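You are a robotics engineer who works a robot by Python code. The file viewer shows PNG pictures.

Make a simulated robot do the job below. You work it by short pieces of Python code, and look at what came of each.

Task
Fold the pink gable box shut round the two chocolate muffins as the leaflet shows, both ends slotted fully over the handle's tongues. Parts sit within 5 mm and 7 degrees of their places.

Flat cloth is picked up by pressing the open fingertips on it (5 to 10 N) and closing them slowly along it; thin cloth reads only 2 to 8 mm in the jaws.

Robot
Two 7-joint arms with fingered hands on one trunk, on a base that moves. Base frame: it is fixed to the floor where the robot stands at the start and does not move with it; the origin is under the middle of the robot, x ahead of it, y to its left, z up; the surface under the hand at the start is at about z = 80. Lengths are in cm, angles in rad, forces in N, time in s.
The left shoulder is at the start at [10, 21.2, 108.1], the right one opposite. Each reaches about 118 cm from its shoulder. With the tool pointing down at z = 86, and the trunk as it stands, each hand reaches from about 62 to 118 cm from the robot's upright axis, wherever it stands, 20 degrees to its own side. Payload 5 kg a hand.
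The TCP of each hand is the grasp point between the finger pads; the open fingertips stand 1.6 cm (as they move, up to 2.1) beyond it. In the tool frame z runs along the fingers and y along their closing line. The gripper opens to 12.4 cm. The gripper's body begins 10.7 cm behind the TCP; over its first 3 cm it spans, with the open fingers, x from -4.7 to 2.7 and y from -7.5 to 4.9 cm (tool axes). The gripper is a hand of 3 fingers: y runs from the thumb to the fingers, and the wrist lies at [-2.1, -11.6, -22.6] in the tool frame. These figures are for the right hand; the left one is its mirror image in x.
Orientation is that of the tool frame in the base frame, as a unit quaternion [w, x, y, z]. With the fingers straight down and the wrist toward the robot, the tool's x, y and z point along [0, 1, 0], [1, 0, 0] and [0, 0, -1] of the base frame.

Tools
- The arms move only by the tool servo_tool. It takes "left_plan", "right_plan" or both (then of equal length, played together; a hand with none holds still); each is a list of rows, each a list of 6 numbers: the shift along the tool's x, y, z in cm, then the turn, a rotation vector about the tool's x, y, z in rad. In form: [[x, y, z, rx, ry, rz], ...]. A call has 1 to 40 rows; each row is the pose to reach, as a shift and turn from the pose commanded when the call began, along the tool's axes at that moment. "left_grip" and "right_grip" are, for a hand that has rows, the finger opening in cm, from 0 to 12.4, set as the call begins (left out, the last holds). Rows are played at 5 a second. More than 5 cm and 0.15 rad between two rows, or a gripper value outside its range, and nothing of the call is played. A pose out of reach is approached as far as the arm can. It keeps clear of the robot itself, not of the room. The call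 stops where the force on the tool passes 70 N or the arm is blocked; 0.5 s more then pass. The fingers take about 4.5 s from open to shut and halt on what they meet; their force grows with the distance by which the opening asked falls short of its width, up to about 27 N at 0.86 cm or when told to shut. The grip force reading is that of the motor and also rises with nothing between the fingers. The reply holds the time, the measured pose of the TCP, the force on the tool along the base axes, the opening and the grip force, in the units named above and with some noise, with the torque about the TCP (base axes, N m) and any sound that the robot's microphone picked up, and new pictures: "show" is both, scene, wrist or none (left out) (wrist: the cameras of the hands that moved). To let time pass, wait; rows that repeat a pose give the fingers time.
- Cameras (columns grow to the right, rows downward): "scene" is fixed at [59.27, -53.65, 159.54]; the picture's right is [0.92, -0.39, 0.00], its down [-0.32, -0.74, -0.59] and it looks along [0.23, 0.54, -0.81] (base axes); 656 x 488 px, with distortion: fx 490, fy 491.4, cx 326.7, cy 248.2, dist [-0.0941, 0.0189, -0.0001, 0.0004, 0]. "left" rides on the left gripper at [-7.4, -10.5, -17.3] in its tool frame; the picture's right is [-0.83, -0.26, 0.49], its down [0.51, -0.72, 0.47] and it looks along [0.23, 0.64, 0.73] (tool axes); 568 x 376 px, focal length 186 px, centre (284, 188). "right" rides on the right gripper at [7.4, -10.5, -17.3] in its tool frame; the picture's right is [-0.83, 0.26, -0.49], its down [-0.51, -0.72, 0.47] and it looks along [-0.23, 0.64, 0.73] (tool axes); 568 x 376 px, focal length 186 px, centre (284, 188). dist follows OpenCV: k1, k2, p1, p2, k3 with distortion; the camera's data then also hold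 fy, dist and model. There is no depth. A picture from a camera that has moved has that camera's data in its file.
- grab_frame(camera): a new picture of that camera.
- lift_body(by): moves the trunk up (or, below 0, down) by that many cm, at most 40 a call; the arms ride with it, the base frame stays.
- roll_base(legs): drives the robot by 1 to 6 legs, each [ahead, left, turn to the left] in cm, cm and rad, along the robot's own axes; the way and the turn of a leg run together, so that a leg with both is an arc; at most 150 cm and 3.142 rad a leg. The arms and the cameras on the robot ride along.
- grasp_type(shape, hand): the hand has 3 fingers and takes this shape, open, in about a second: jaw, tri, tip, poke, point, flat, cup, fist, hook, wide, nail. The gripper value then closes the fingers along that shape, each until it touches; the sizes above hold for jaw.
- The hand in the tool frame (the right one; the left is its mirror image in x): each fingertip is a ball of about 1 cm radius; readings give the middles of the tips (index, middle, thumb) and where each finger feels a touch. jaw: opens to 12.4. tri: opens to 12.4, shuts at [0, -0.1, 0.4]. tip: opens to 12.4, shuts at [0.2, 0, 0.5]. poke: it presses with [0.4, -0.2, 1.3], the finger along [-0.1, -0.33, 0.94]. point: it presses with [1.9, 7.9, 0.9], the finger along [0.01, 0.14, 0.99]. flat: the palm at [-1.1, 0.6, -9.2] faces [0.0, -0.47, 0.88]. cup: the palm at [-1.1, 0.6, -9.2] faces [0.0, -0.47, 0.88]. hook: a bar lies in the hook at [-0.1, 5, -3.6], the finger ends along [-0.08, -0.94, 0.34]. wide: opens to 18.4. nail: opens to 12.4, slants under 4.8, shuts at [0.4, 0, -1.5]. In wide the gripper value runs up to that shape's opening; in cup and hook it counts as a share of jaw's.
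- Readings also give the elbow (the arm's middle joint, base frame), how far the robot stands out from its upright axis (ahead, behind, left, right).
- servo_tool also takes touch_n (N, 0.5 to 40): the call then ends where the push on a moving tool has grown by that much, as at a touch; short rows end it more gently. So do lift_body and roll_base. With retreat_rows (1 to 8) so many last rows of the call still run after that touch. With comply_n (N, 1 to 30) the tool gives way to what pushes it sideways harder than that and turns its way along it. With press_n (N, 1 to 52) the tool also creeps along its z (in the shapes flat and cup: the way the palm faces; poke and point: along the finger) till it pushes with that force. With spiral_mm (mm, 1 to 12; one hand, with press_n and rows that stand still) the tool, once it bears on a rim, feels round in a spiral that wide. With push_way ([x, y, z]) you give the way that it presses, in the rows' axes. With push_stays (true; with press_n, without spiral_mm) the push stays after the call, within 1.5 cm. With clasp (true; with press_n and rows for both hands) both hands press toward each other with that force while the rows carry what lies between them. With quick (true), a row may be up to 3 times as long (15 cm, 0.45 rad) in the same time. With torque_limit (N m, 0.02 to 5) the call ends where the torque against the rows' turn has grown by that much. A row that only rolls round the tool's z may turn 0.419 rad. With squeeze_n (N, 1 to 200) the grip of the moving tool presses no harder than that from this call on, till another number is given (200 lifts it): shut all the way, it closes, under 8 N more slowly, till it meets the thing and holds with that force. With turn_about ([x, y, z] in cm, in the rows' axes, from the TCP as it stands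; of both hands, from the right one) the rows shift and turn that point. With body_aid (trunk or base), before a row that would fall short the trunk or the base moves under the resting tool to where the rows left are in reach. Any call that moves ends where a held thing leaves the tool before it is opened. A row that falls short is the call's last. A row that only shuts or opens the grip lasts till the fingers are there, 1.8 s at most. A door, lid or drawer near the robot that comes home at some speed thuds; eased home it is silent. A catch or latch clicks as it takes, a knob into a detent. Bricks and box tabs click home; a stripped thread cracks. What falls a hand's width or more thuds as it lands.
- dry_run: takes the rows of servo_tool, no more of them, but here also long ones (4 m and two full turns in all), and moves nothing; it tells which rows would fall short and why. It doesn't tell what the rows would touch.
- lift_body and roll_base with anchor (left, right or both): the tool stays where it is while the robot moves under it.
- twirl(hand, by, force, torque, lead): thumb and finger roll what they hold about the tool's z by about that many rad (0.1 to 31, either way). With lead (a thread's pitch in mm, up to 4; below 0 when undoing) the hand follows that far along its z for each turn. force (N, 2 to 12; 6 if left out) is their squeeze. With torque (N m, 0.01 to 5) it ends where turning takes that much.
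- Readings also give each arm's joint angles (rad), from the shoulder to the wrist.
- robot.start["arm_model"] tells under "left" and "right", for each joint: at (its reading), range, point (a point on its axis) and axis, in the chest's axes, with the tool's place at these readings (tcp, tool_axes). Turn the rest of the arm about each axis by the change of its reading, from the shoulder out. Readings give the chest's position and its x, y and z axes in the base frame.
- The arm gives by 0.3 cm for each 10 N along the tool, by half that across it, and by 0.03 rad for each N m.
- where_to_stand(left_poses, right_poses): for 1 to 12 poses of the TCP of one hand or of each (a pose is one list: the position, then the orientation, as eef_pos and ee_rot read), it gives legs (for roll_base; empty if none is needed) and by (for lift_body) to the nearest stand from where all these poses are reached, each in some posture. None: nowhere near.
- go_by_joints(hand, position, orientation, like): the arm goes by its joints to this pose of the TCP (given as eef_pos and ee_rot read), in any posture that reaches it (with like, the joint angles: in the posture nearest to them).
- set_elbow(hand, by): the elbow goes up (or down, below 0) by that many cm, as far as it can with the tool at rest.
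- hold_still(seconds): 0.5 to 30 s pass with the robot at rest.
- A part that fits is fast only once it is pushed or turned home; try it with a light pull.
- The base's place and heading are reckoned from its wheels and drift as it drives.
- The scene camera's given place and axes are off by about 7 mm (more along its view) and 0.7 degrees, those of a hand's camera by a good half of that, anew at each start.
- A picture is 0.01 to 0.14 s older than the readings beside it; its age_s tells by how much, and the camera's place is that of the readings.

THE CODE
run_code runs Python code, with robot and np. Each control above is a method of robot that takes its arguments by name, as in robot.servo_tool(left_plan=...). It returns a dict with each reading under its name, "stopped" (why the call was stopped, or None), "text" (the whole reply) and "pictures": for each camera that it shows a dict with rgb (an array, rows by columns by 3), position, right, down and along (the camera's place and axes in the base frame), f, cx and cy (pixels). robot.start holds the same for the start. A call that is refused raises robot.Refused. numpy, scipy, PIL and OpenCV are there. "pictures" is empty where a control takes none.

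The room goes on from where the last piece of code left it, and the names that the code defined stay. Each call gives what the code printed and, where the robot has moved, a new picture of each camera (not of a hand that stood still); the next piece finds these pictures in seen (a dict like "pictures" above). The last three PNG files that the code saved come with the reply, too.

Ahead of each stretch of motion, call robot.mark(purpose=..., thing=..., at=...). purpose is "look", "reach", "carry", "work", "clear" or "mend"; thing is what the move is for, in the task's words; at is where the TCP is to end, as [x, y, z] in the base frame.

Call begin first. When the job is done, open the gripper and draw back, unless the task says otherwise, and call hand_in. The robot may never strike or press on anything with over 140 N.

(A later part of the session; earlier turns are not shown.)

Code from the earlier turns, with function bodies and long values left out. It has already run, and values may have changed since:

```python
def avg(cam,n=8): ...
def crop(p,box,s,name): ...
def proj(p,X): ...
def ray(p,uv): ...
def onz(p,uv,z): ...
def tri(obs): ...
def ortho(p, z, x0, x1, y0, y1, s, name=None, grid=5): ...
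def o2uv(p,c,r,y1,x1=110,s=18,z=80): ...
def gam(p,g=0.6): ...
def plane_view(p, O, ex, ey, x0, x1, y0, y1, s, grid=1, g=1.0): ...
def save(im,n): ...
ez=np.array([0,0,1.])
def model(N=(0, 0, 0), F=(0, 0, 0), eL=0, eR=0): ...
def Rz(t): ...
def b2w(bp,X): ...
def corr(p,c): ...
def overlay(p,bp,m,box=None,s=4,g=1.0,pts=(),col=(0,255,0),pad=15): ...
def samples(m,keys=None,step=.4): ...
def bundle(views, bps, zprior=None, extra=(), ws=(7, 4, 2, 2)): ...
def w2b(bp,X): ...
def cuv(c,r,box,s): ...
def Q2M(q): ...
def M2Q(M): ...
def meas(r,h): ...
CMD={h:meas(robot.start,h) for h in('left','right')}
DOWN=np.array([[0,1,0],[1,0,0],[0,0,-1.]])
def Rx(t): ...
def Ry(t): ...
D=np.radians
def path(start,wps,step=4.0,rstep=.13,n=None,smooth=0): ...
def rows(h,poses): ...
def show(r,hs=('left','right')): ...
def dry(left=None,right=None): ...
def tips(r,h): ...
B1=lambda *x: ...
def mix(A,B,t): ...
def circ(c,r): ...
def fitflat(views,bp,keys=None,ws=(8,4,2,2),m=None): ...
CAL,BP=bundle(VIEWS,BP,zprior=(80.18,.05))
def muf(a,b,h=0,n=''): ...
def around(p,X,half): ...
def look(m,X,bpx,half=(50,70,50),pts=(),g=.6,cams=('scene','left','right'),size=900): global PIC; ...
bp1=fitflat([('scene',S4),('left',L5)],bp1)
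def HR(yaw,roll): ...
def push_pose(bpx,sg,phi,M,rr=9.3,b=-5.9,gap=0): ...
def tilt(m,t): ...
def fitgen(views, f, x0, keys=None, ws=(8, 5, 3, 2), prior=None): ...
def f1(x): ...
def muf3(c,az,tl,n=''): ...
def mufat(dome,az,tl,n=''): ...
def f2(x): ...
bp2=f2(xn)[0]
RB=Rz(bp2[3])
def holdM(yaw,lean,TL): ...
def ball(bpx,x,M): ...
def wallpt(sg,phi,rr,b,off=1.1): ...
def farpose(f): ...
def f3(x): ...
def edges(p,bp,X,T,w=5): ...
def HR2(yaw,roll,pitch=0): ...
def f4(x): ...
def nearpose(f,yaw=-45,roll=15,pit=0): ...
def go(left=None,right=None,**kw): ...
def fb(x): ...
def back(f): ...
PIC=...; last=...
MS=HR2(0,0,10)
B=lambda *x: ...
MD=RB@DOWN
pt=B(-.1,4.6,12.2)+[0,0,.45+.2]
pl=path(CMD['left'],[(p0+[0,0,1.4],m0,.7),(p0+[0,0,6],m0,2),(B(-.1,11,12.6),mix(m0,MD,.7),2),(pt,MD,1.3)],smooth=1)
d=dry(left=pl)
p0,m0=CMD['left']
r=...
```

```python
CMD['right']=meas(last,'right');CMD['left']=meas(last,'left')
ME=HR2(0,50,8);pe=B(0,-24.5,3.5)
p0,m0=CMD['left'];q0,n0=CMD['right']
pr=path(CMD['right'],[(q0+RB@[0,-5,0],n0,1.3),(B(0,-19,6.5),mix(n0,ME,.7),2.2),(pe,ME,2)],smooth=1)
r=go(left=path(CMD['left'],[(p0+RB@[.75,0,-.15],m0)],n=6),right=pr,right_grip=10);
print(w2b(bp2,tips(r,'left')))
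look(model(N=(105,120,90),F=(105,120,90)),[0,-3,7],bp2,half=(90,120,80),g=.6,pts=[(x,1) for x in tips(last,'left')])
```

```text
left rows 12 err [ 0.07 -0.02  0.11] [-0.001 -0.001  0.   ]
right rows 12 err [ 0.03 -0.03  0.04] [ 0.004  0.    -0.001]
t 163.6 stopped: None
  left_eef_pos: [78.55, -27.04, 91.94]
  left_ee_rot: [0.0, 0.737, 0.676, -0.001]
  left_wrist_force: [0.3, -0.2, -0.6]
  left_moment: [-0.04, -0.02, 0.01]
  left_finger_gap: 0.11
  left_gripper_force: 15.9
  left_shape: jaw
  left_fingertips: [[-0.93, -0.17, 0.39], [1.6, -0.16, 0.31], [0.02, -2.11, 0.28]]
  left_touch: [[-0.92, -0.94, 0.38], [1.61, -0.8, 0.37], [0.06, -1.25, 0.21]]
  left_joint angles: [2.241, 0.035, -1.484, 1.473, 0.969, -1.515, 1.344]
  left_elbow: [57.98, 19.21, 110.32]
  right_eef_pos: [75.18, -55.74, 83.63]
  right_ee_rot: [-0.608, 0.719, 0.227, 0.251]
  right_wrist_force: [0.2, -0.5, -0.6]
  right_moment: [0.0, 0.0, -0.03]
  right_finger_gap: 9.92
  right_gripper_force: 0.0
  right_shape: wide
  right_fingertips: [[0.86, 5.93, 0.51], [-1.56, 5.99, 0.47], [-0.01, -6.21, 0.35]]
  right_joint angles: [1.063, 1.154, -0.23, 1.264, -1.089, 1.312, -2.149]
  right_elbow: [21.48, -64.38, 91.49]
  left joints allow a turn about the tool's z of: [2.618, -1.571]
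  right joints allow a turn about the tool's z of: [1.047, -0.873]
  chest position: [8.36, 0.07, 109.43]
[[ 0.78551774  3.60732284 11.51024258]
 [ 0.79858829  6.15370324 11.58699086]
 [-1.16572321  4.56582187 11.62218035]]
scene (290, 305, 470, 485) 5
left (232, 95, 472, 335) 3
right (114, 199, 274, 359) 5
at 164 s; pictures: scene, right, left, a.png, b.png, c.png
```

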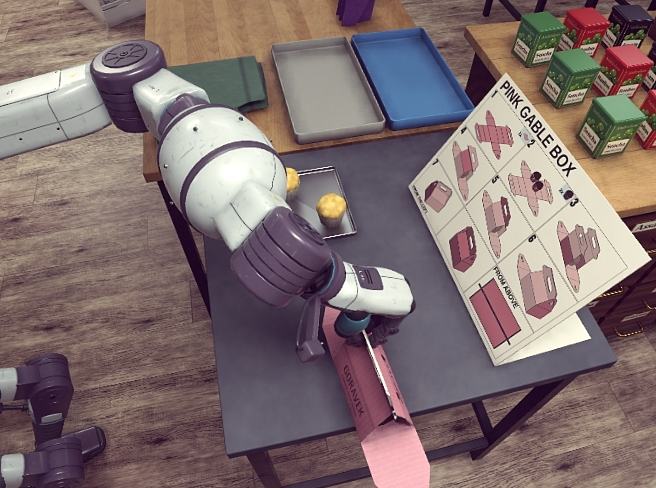

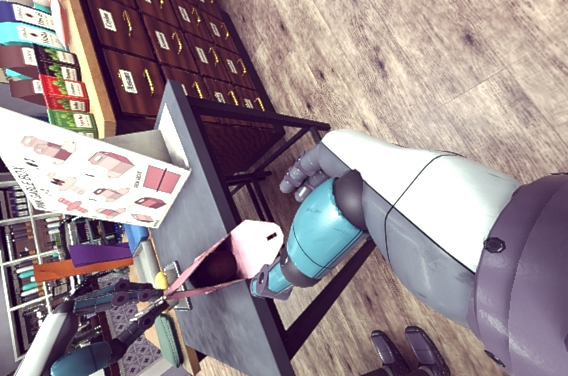

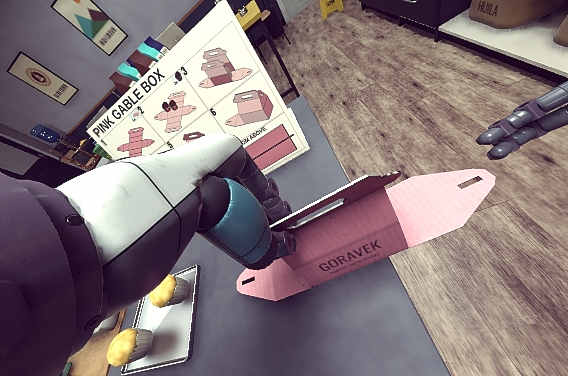

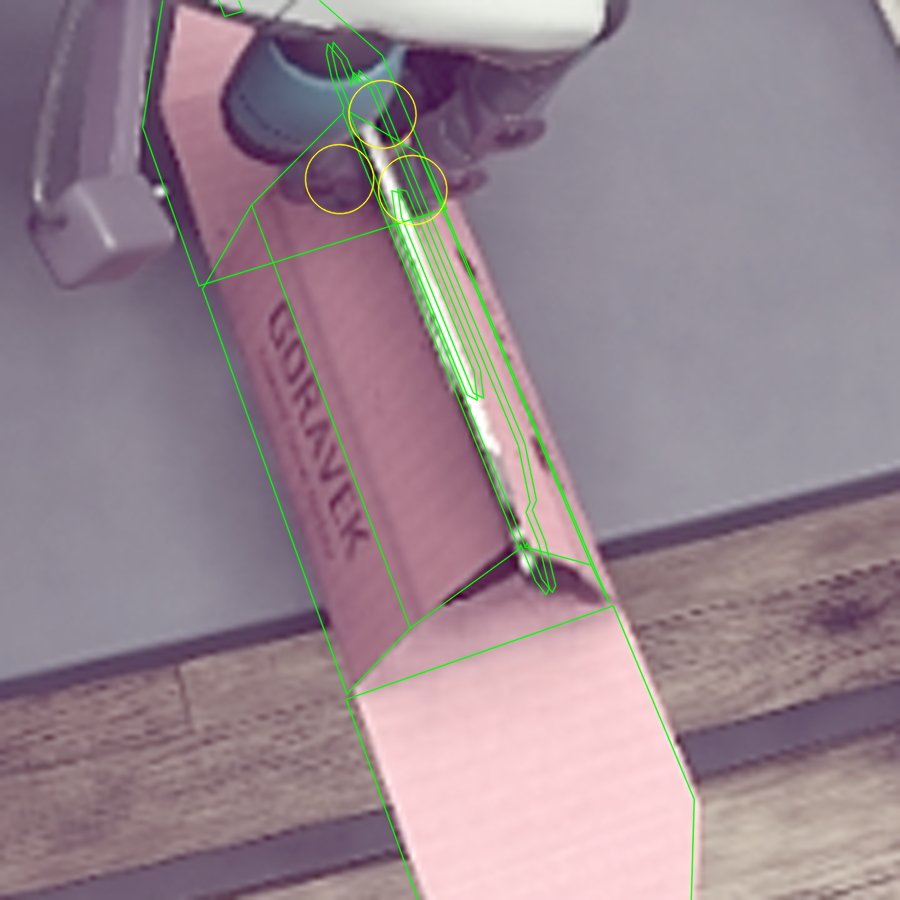

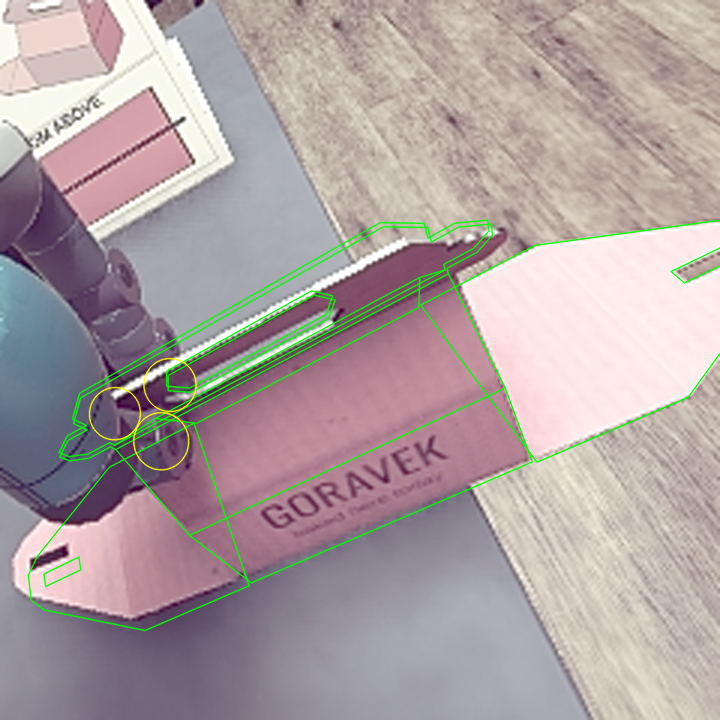

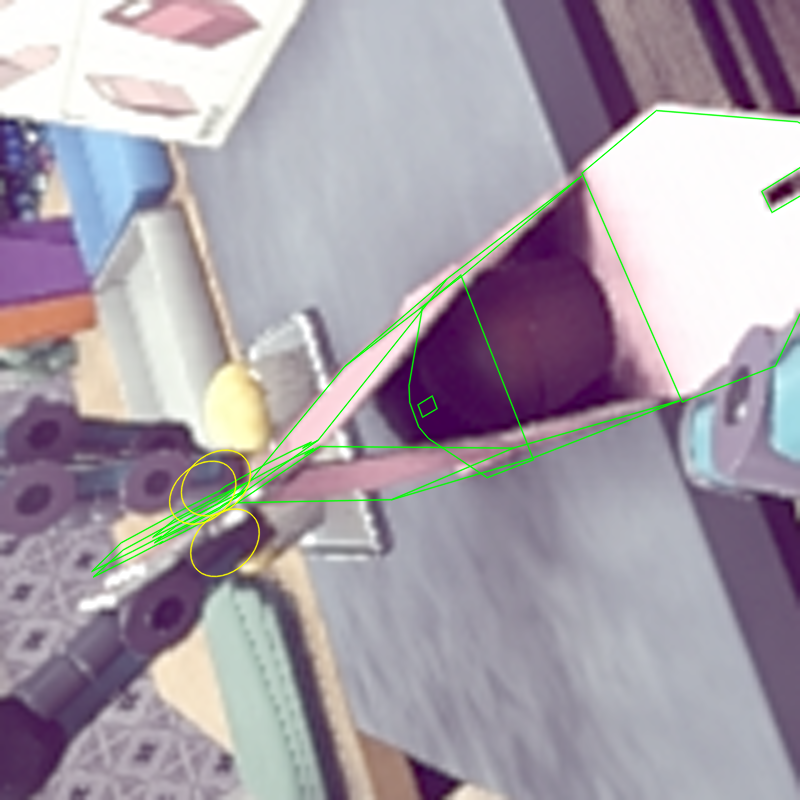

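```python
def fe(x): return np.array([x[0],x[1],bp1[2],D(x[2]),bp1[4]]),model(eL=x[3],eR=x[4])
def locate(x0,cams=('scene','left')):
    return fitgen([(c,PIC[c]) for c in cams],fe,x0,keys=['Lend','Rend'],prior=[1,1,3,5,3],ws=(6,4,2))
xe=locate([77.5,-31.5,-5.6,6,0]);locate(xe,('scene',));locate(xe,('left',));bp3=fe(xe)[0]
def endview(c,bpx,b=-7,s=55,g=.5,x0=-7,x1=7,y0=-1,y1=16): R=Rz(bpx[3]);return plane_view(corr(PIC[c],CAL[c]),b2w(bpx,[0,b,0]),R[:,0],ez,x0,x1,y0,y1,s,1,g)
PIC['right']=avg('right',10)
save(endview('right',bp3),'a.png');save(endview('scene',bp3),'b.png')
```

```text
[41, 99] 0.34 [ 77.45 -31.82  -5.67   8.17  -1.86]
[41] 0.12 [ 77.61 -31.58  -5.78   8.36  -2.13]
[100] 0.24 [ 77.44 -31.72  -5.8    7.71  -1.12]
at 164 s; pictures: a.png, b.png
```

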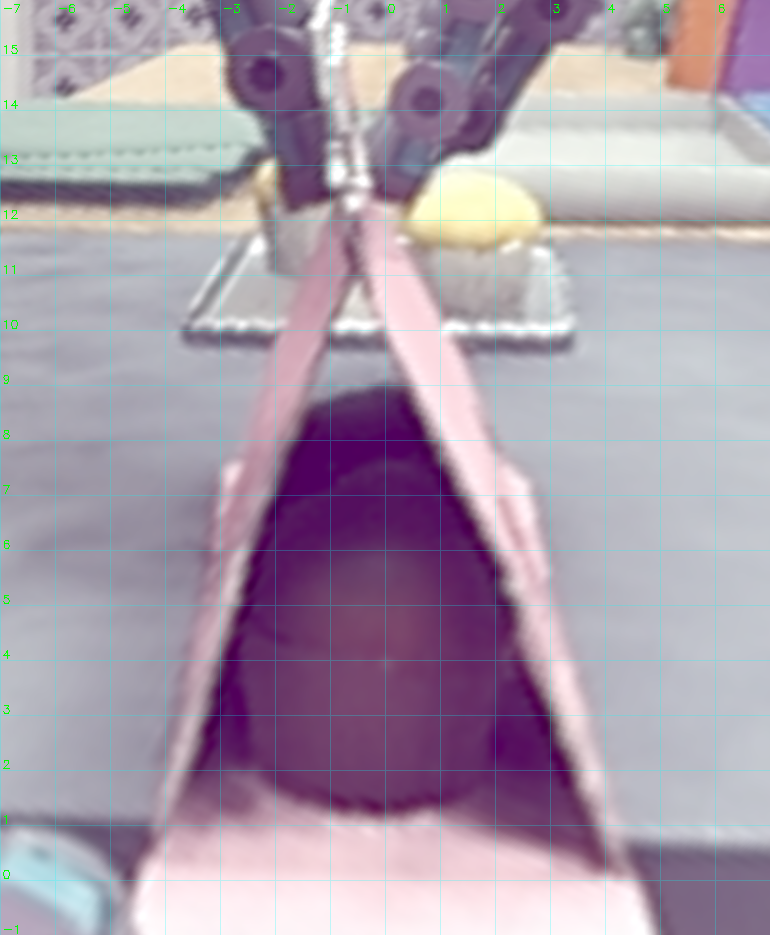

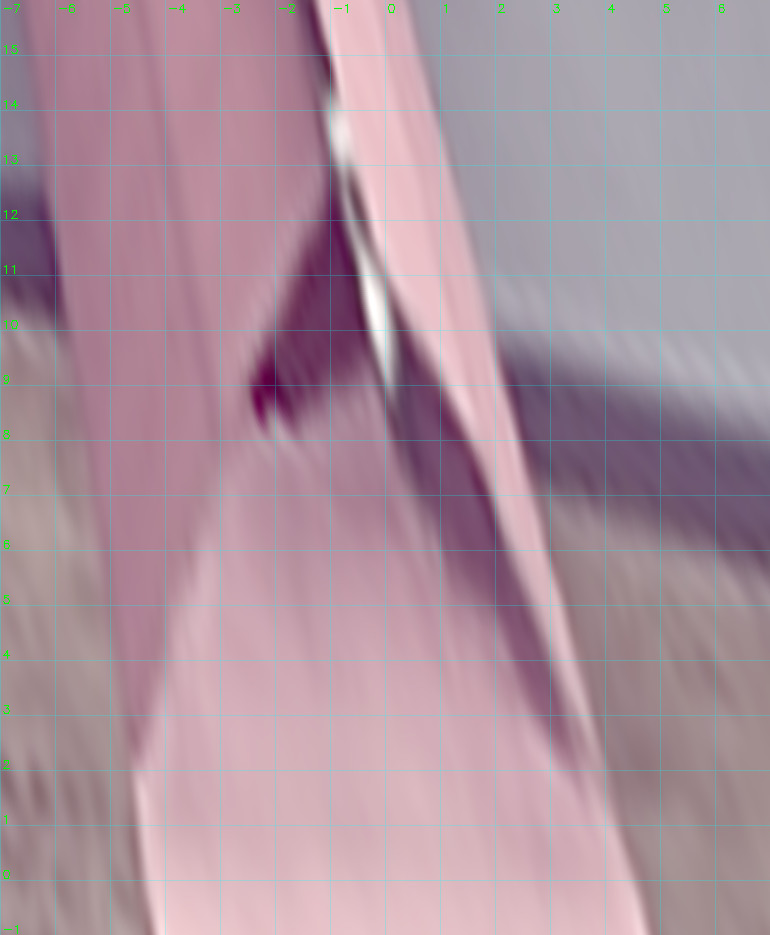

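```python
p0,m0=CMD['left']
r=go(left=path(CMD['left'],[(p0+RB@[0,0,-.5],m0,.15),(p0+RB@[.4,0,-1.35],m0,.15)]),touch_n=14)
print(w2b(bp2,tips(r,'left')))
PIC={c:avg(c,6) for c in PIC}
locate(xe,('left',));xe=locate([77.6,-31.58,-5.8,8,0],('scene',));bp3=fe(xe)[0]
look(model(N=(92,139,90),F=(92,139,90),eL=xe[3]),[0,-3,7],bp3,half=(90,120),g=.6,cams=('scene','left'))
PIC['right']=avg('right',10);save(endview('right',bp3),'c.png')
```

```text
left rows 10 err [-0.4  -0.07  0.96] [-0.    -0.    -0.003]
t 166.1 stopped: stopped in row 10 (left hand): the force on the tool changed by as much as was asked; the commanded pose now lies on the row's line, as far along as the tool got
  left_eef_pos: [78.48, -27.13, 91.44]
  left_ee_rot: [-0.001, 0.738, 0.675, -0.001]
  left_wrist_force: [-1.4, 0.1, 4.3]
  left_moment: [-0.02, 0.04, -0.02]
  left_finger_gap: 0.11
  left_gripper_force: 15.8
  left_shape: jaw
  left_fingertips: [[-0.85, -0.13, 0.34], [1.48, -0.24, 0.26], [0.08, -2.16, 0.31]]
  left_touch: [[-0.72, -1.04, 0.34], [1.54, -0.9, 0.29], [0.0, -1.37, 0.19]]
  left_joint angles: [2.232, 0.031, -1.48, 1.468, 0.962, -1.515, 1.339]
  left_elbow: [58.13, 19.22, 109.88]
  left joints allow a turn about the tool's z of: [2.618, -1.571]
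  chest position: [8.31, 0.08, 109.43]
  stopped in row 10 (left hand): the force on the tool changed by as much as was asked; the commanded pose now lies on the row's line, as far along as the tool got
[[ 0.76052282  3.59246253 11.05621459]
 [ 0.6593396   5.93788319 11.13674637]
 [-1.27871816  4.53654167 11.09206171]]
[96] 0.12 [ 77.63 -31.8   -5.44   7.7   -0.61]
[39] 0.07 [ 77.81 -31.57  -5.48   8.11  -0.03]
scene (294, 305, 474, 485) 5
left (228, 91, 468, 331) 3
at 166 s; pictures: scene, left, a.png, b.png, c.png
```

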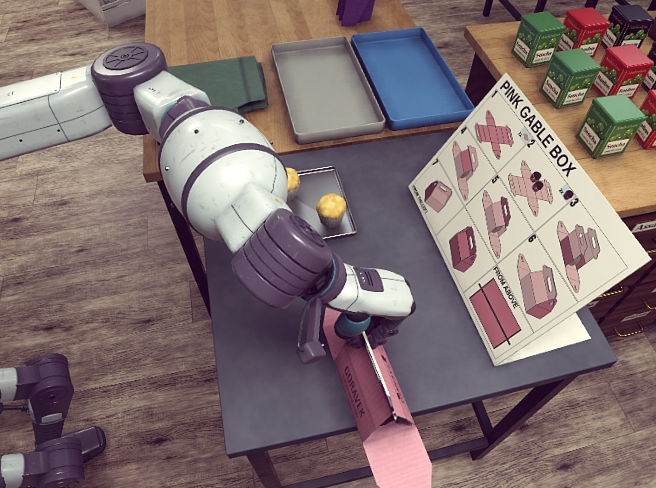

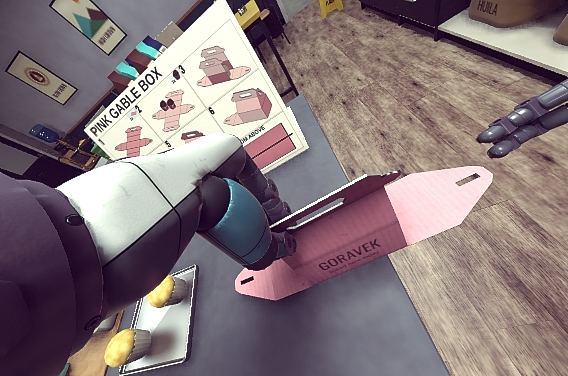

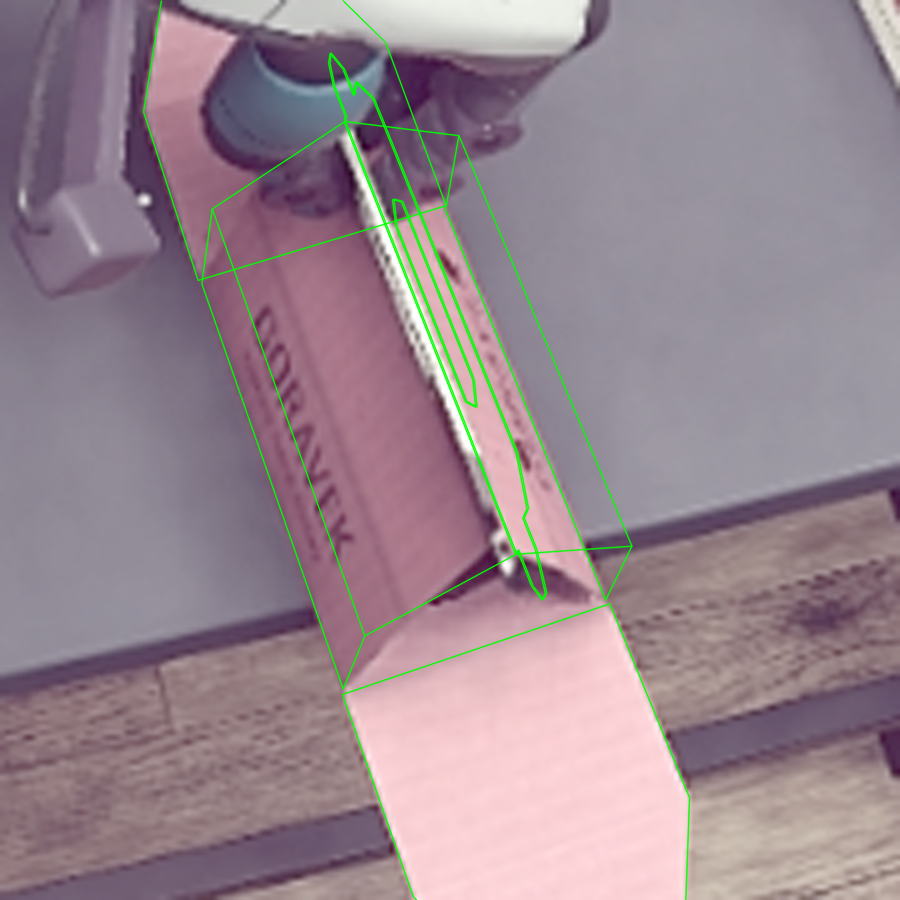

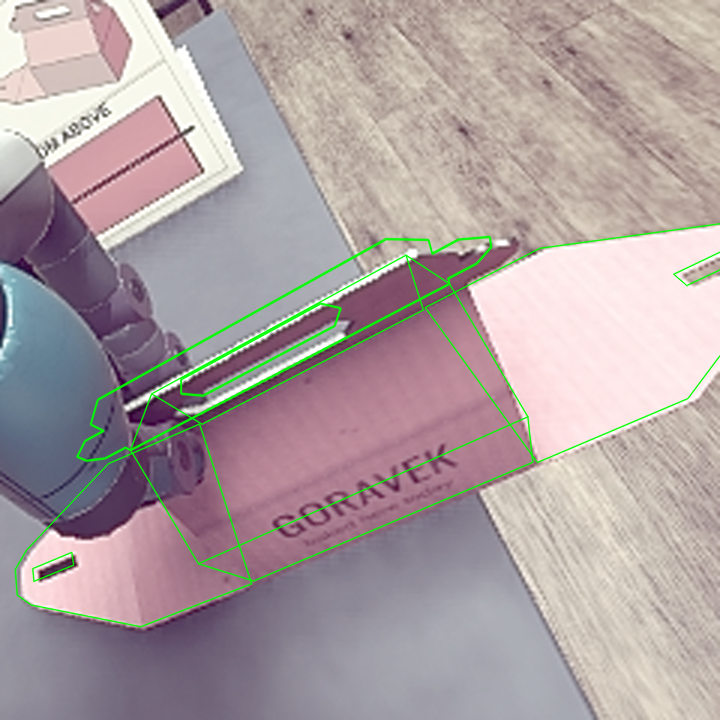

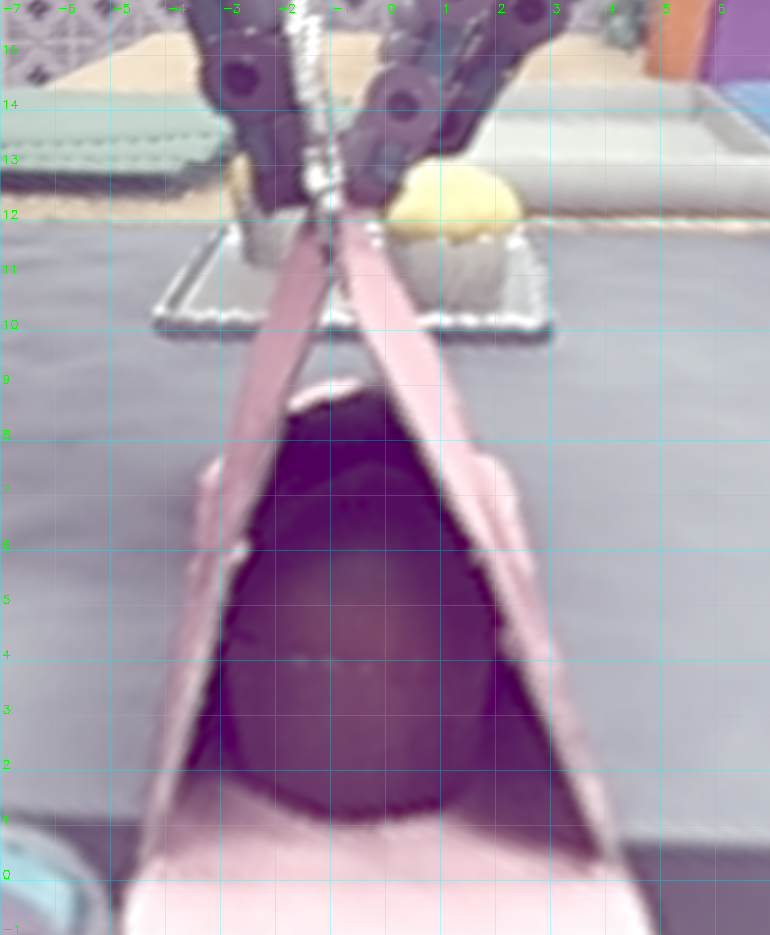

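```python
PIC['right']=avg('right',30)
save(endview('right',bp3,b=-3.3,s=90,g=.35,x0=-5.5,x1=5.5,y0=-2,y1=9),'a.png')
save(endview('right',bp3,b=-8,s=110,g=.7,x0=-4,x1=3,y0=8,y1=17),'b.png')
crop(gam(PIC['left'],.7),(270,150,420,250),8,'c.png')
print(w2b(bp3,corr(PIC['right'],CAL['right'])['position']))
```

```text
[ -1.4066858  -39.96526609  18.03125019]
at 166 s; pictures: a.png, b.png, c.png
```

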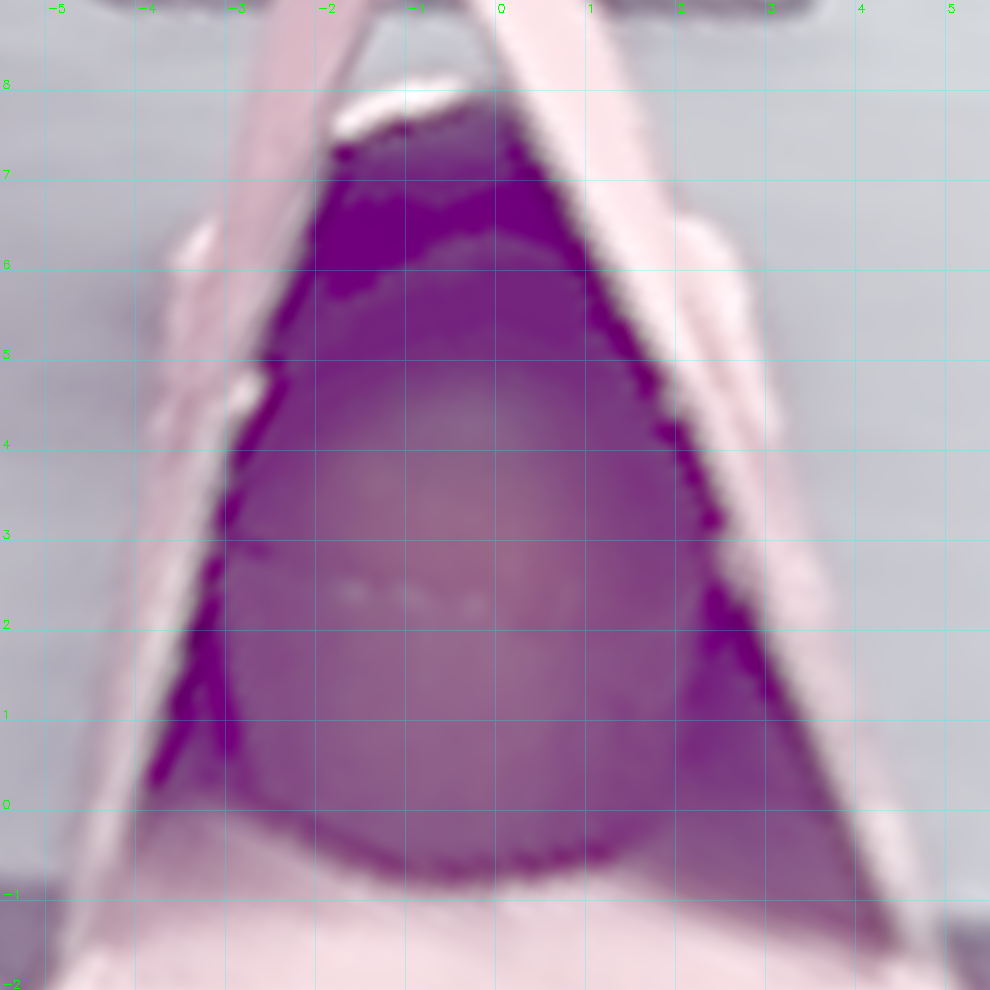

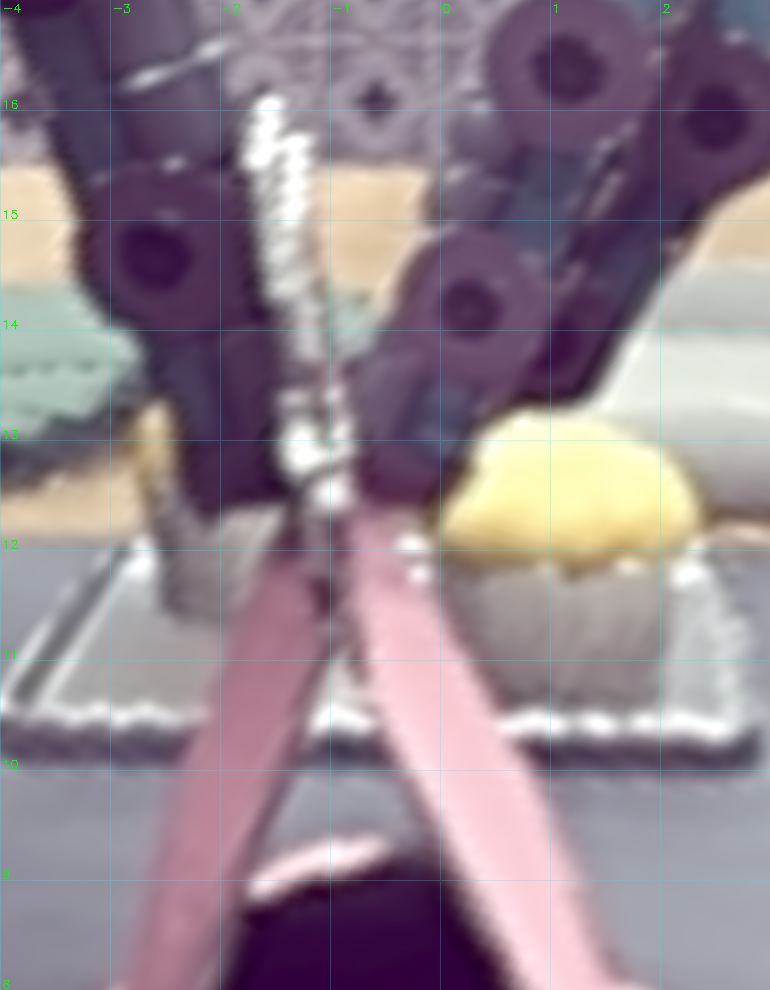

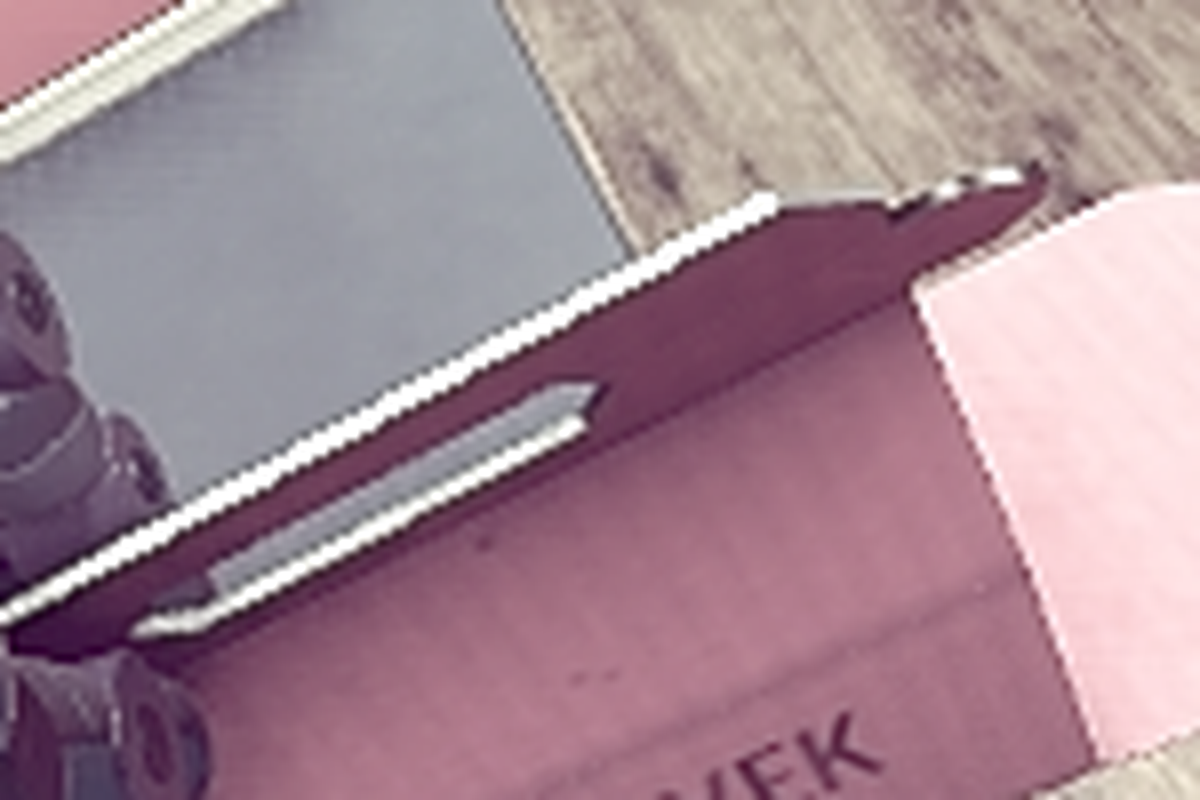

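```python
robot.mark(purpose='mend',thing="box's handle",at=CMD['left'][0].tolist())
p0,m0=CMD['left'];RB=Rz(bp3[3]);MD=RB@DOWN
r=go(left=path(CMD['left'],[(p0+[-.05,0,.25],MD)],n=3)+[(p0+[-.05,0,.25],MD)]*4,left_grip=1.4)
def survey(xe0,m=None,b=-7):
    global PIC,xe,bp3
    PIC={c:avg(c,5) for c in('scene','left','right')}
    xe=locate(xe0,('scene',));locate(xe,('left',));bp3=fe(xe)[0]
    print(w2b(bp3,tips(last,'left')))
    look(m or model(N=(110,114,90),F=(110,114,90),eL=xe[3]),[0,-3,7],bp3,half=(90,120),g=.6,cams=('scene','left'))
    PIC['right']=avg('right',12);save(endview('right',bp3,b=b,y1=17),'c.png')
survey(xe)
```

```text
left rows 7 err [ 0.11  0.15 -0.12] [0.001 0.001 0.001]
t 168.4 stopped: None
  left_eef_pos: [78.54, -26.98, 91.57]
  left_ee_rot: [-0.001, 0.74, 0.673, 0.0]
  left_wrist_force: [-0.4, 0.3, 0.5]
  left_mean force: [-0.11, -0.07, 0.45]
  left_moment: [-0.02, -0.03, 0.0]
  left_finger_gap: 2.03
  left_gripper_force: 16.2
  left_shape: jaw
  left_fingertips: [[-0.74, 1.59, 0.39], [1.44, 1.59, 0.41], [0.09, -1.83, 0.23]]
  left_touch: [-, [1.55, 0.82, 0.73], [-0.11, -1.01, 0.46]]
  left_joint angles: [2.231, 0.037, -1.478, 1.477, 0.96, -1.513, 1.335]
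  left_elbow: [57.71, 19.45, 109.82]
  left joints allow a turn about the tool's z of: [2.618, -1.571]
  chest position: [8.37, 0.07, 109.43]
[42] 0.23 [ 78.04 -31.54  -3.43   8.26  -0.56]
[97] 0.23 [ 77.79 -31.89  -2.94  11.36  -1.23]
[[ 1.79874205  3.81576449 11.13288231]
 [ 1.87517173  6.00848385 11.11570527]
 [-1.61182684  4.77031346 11.30012665]]
scene (296, 304, 476, 484) 5
left (227, 88, 467, 328) 3
at 169 s; pictures: scene, left, a.png, b.png, c.png
```

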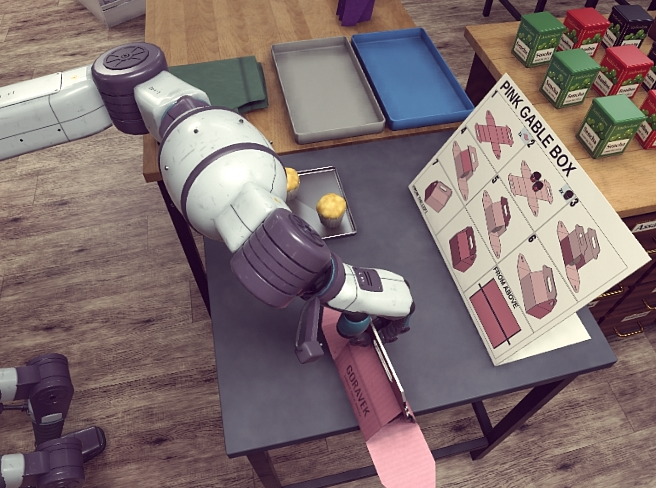

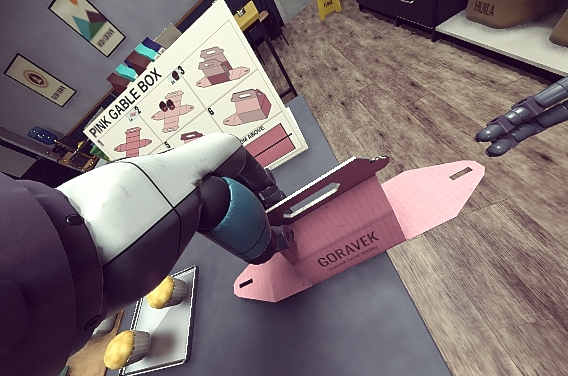

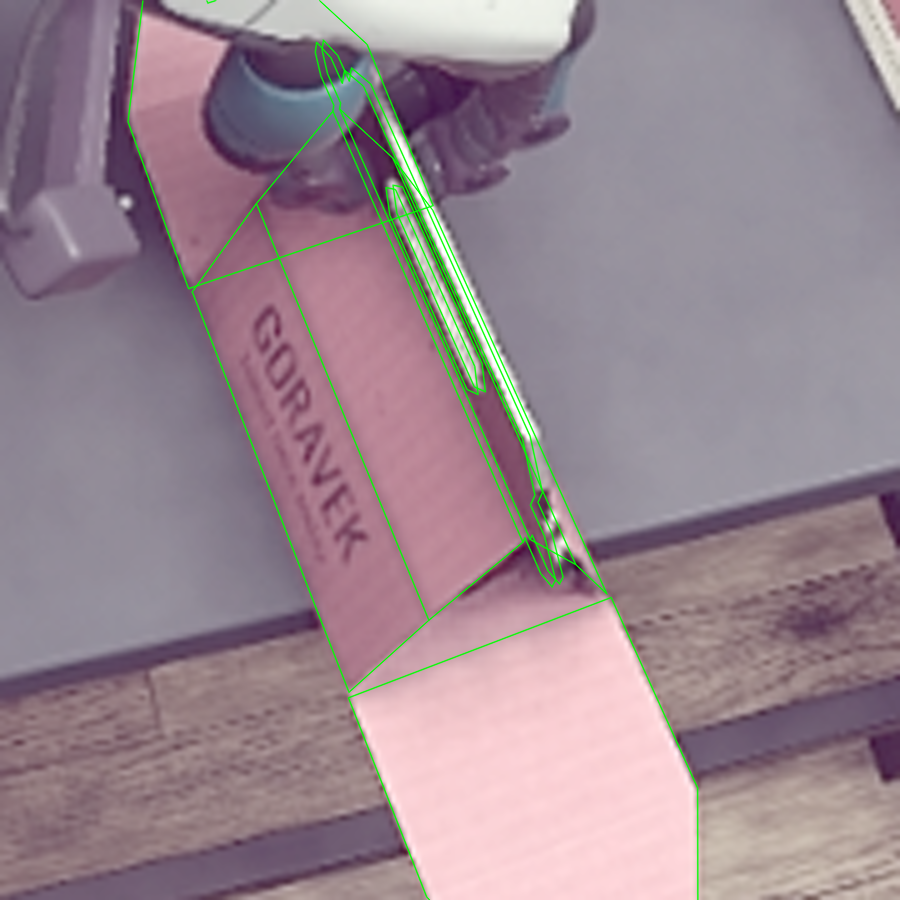

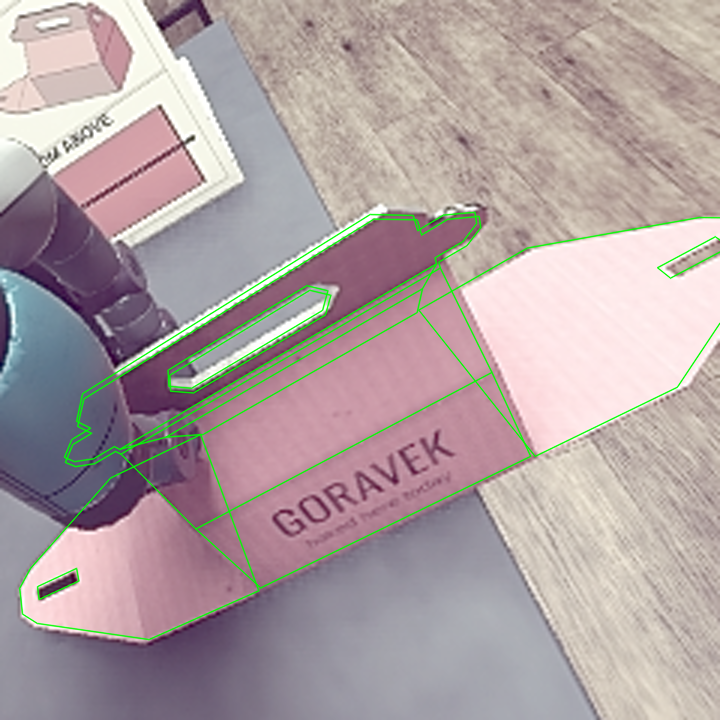

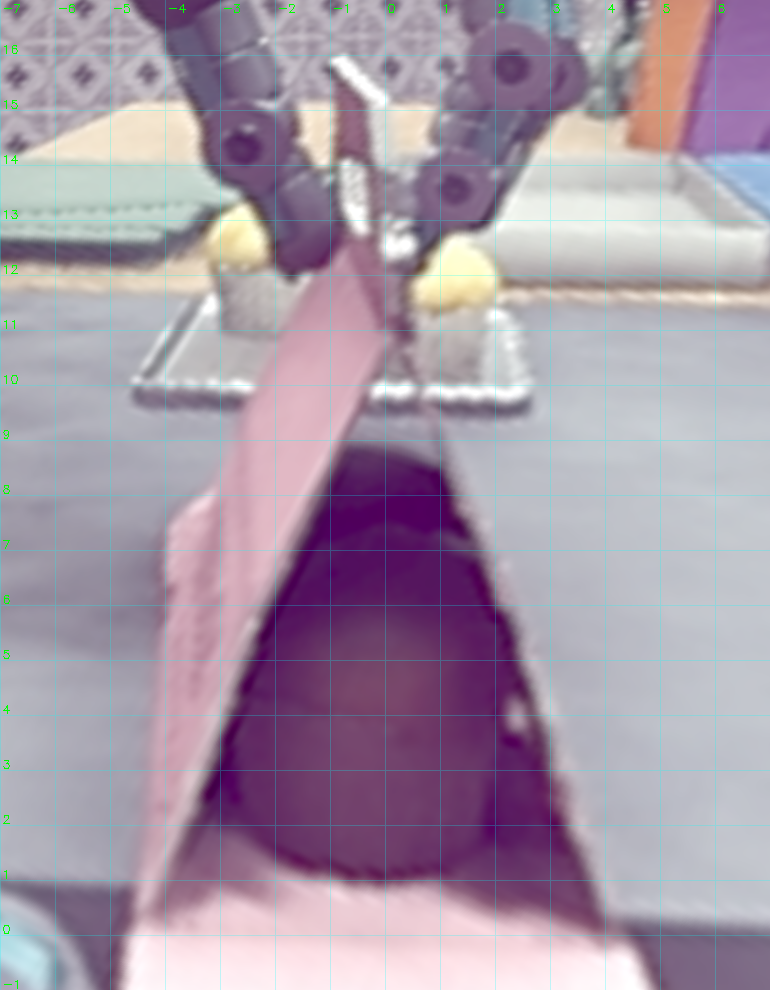

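```python
RB=Rz(bp3[3]);B=lambda *x:b2w(bp3,x)
robot.mark(purpose='work',thing="box's handle",at=CMD['left'][0].tolist())
p0,m0=CMD['left'];MD=RB@DOWN
ME=HR2(0,52,0)
pr=path(CMD['right'],[(B(.3,-16,6.5),ME)],n=14)
r=go(left=path(CMD['left'],[(p0+[-.1,0,-.1],MD)],n=3),right=pr[:3],right_grip=.3,quiet=True);print(r['left_fingertips'])
r=go(left=[CMD['left']],right=pr[3:],left_grip=0)
survey(xe)
```

```text
left rows 3 err [-0.    0.05  0.01] [-0.001 -0.001  0.006]
right rows 3 err [-0.08  0.05  0.03] [-0.001  0.    -0.006]
[[-0.91, 1.47, 0.42], [1.63, 1.15, 0.59], [0.09, -1.83, 0.23]]
left rows 11 err [ 0.01  0.11 -0.01] [-0.001 -0.001  0.006]
right rows 11 err [0.11 0.16 0.14] [0.004 0.002 0.   ]
t 173.1 stopped: None
  left_eef_pos: [78.34, -27.02, 91.58]
  left_ee_rot: [0.001, 0.726, 0.688, 0.0]
  left_wrist_force: [0.0, -0.3, -0.1]
  left_moment: [0.04, -0.04, -0.02]
  left_finger_gap: 0.8
  left_gripper_force: 15.8
  left_shape: jaw
  left_fingertips: [[-0.84, 0.91, 0.3], [1.64, 0.83, 0.39], [-0.02, -1.06, 0.27]]
  left_touch: [[-0.86, 0.14, 0.29], [1.49, 0.27, 0.8], [0.02, -0.34, 0.31]]
  left_joint angles: [2.231, 0.03, -1.48, 1.475, 0.951, -1.538, 1.374]
  left_elbow: [58.02, 19.0, 109.54]
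  right_eef_pos: [77.5, -47.27, 86.71]
  right_ee_rot: [-0.663, 0.674, 0.209, 0.25]
  right_wrist_force: [0.2, 0.1, -0.3]
  right_moment: [-0.04, 0.01, -0.02]
  right_finger_gap: 0.0
  right_gripper_force: 3.2
  right_shape: wide
  right_fingertips: [[0.87, 0.68, 0.51], [-1.59, 0.37, 0.43], [0.05, -0.73, 0.39]]
  right_joint angles: [1.114, 1.08, -0.255, 1.356, -1.058, 1.285, -1.997]
  right_elbow: [23.54, -62.85, 89.22]
  left joints allow a turn about the tool's z of: [2.618, -1.571]
  right joints allow a turn about the tool's z of: [1.222, -1.047]
  chest position: [8.36, 0.07, 109.43]
[45] 0.24 [ 78.28 -31.44   0.25   8.23  -0.91]
[87] 0.26 [ 78.17 -31.88   0.52   9.82  -1.46]
[[ 0.94063909  3.5516497  11.23938657]
 [ 1.00529296  6.04793563 11.14525786]
 [-0.99081752  4.49068163 11.2655668 ]]
scene (298, 302, 478, 482) 5
left (225, 88, 465, 328) 3
at 173 s; pictures: scene, right, left, a.png, b.png, c.png
```

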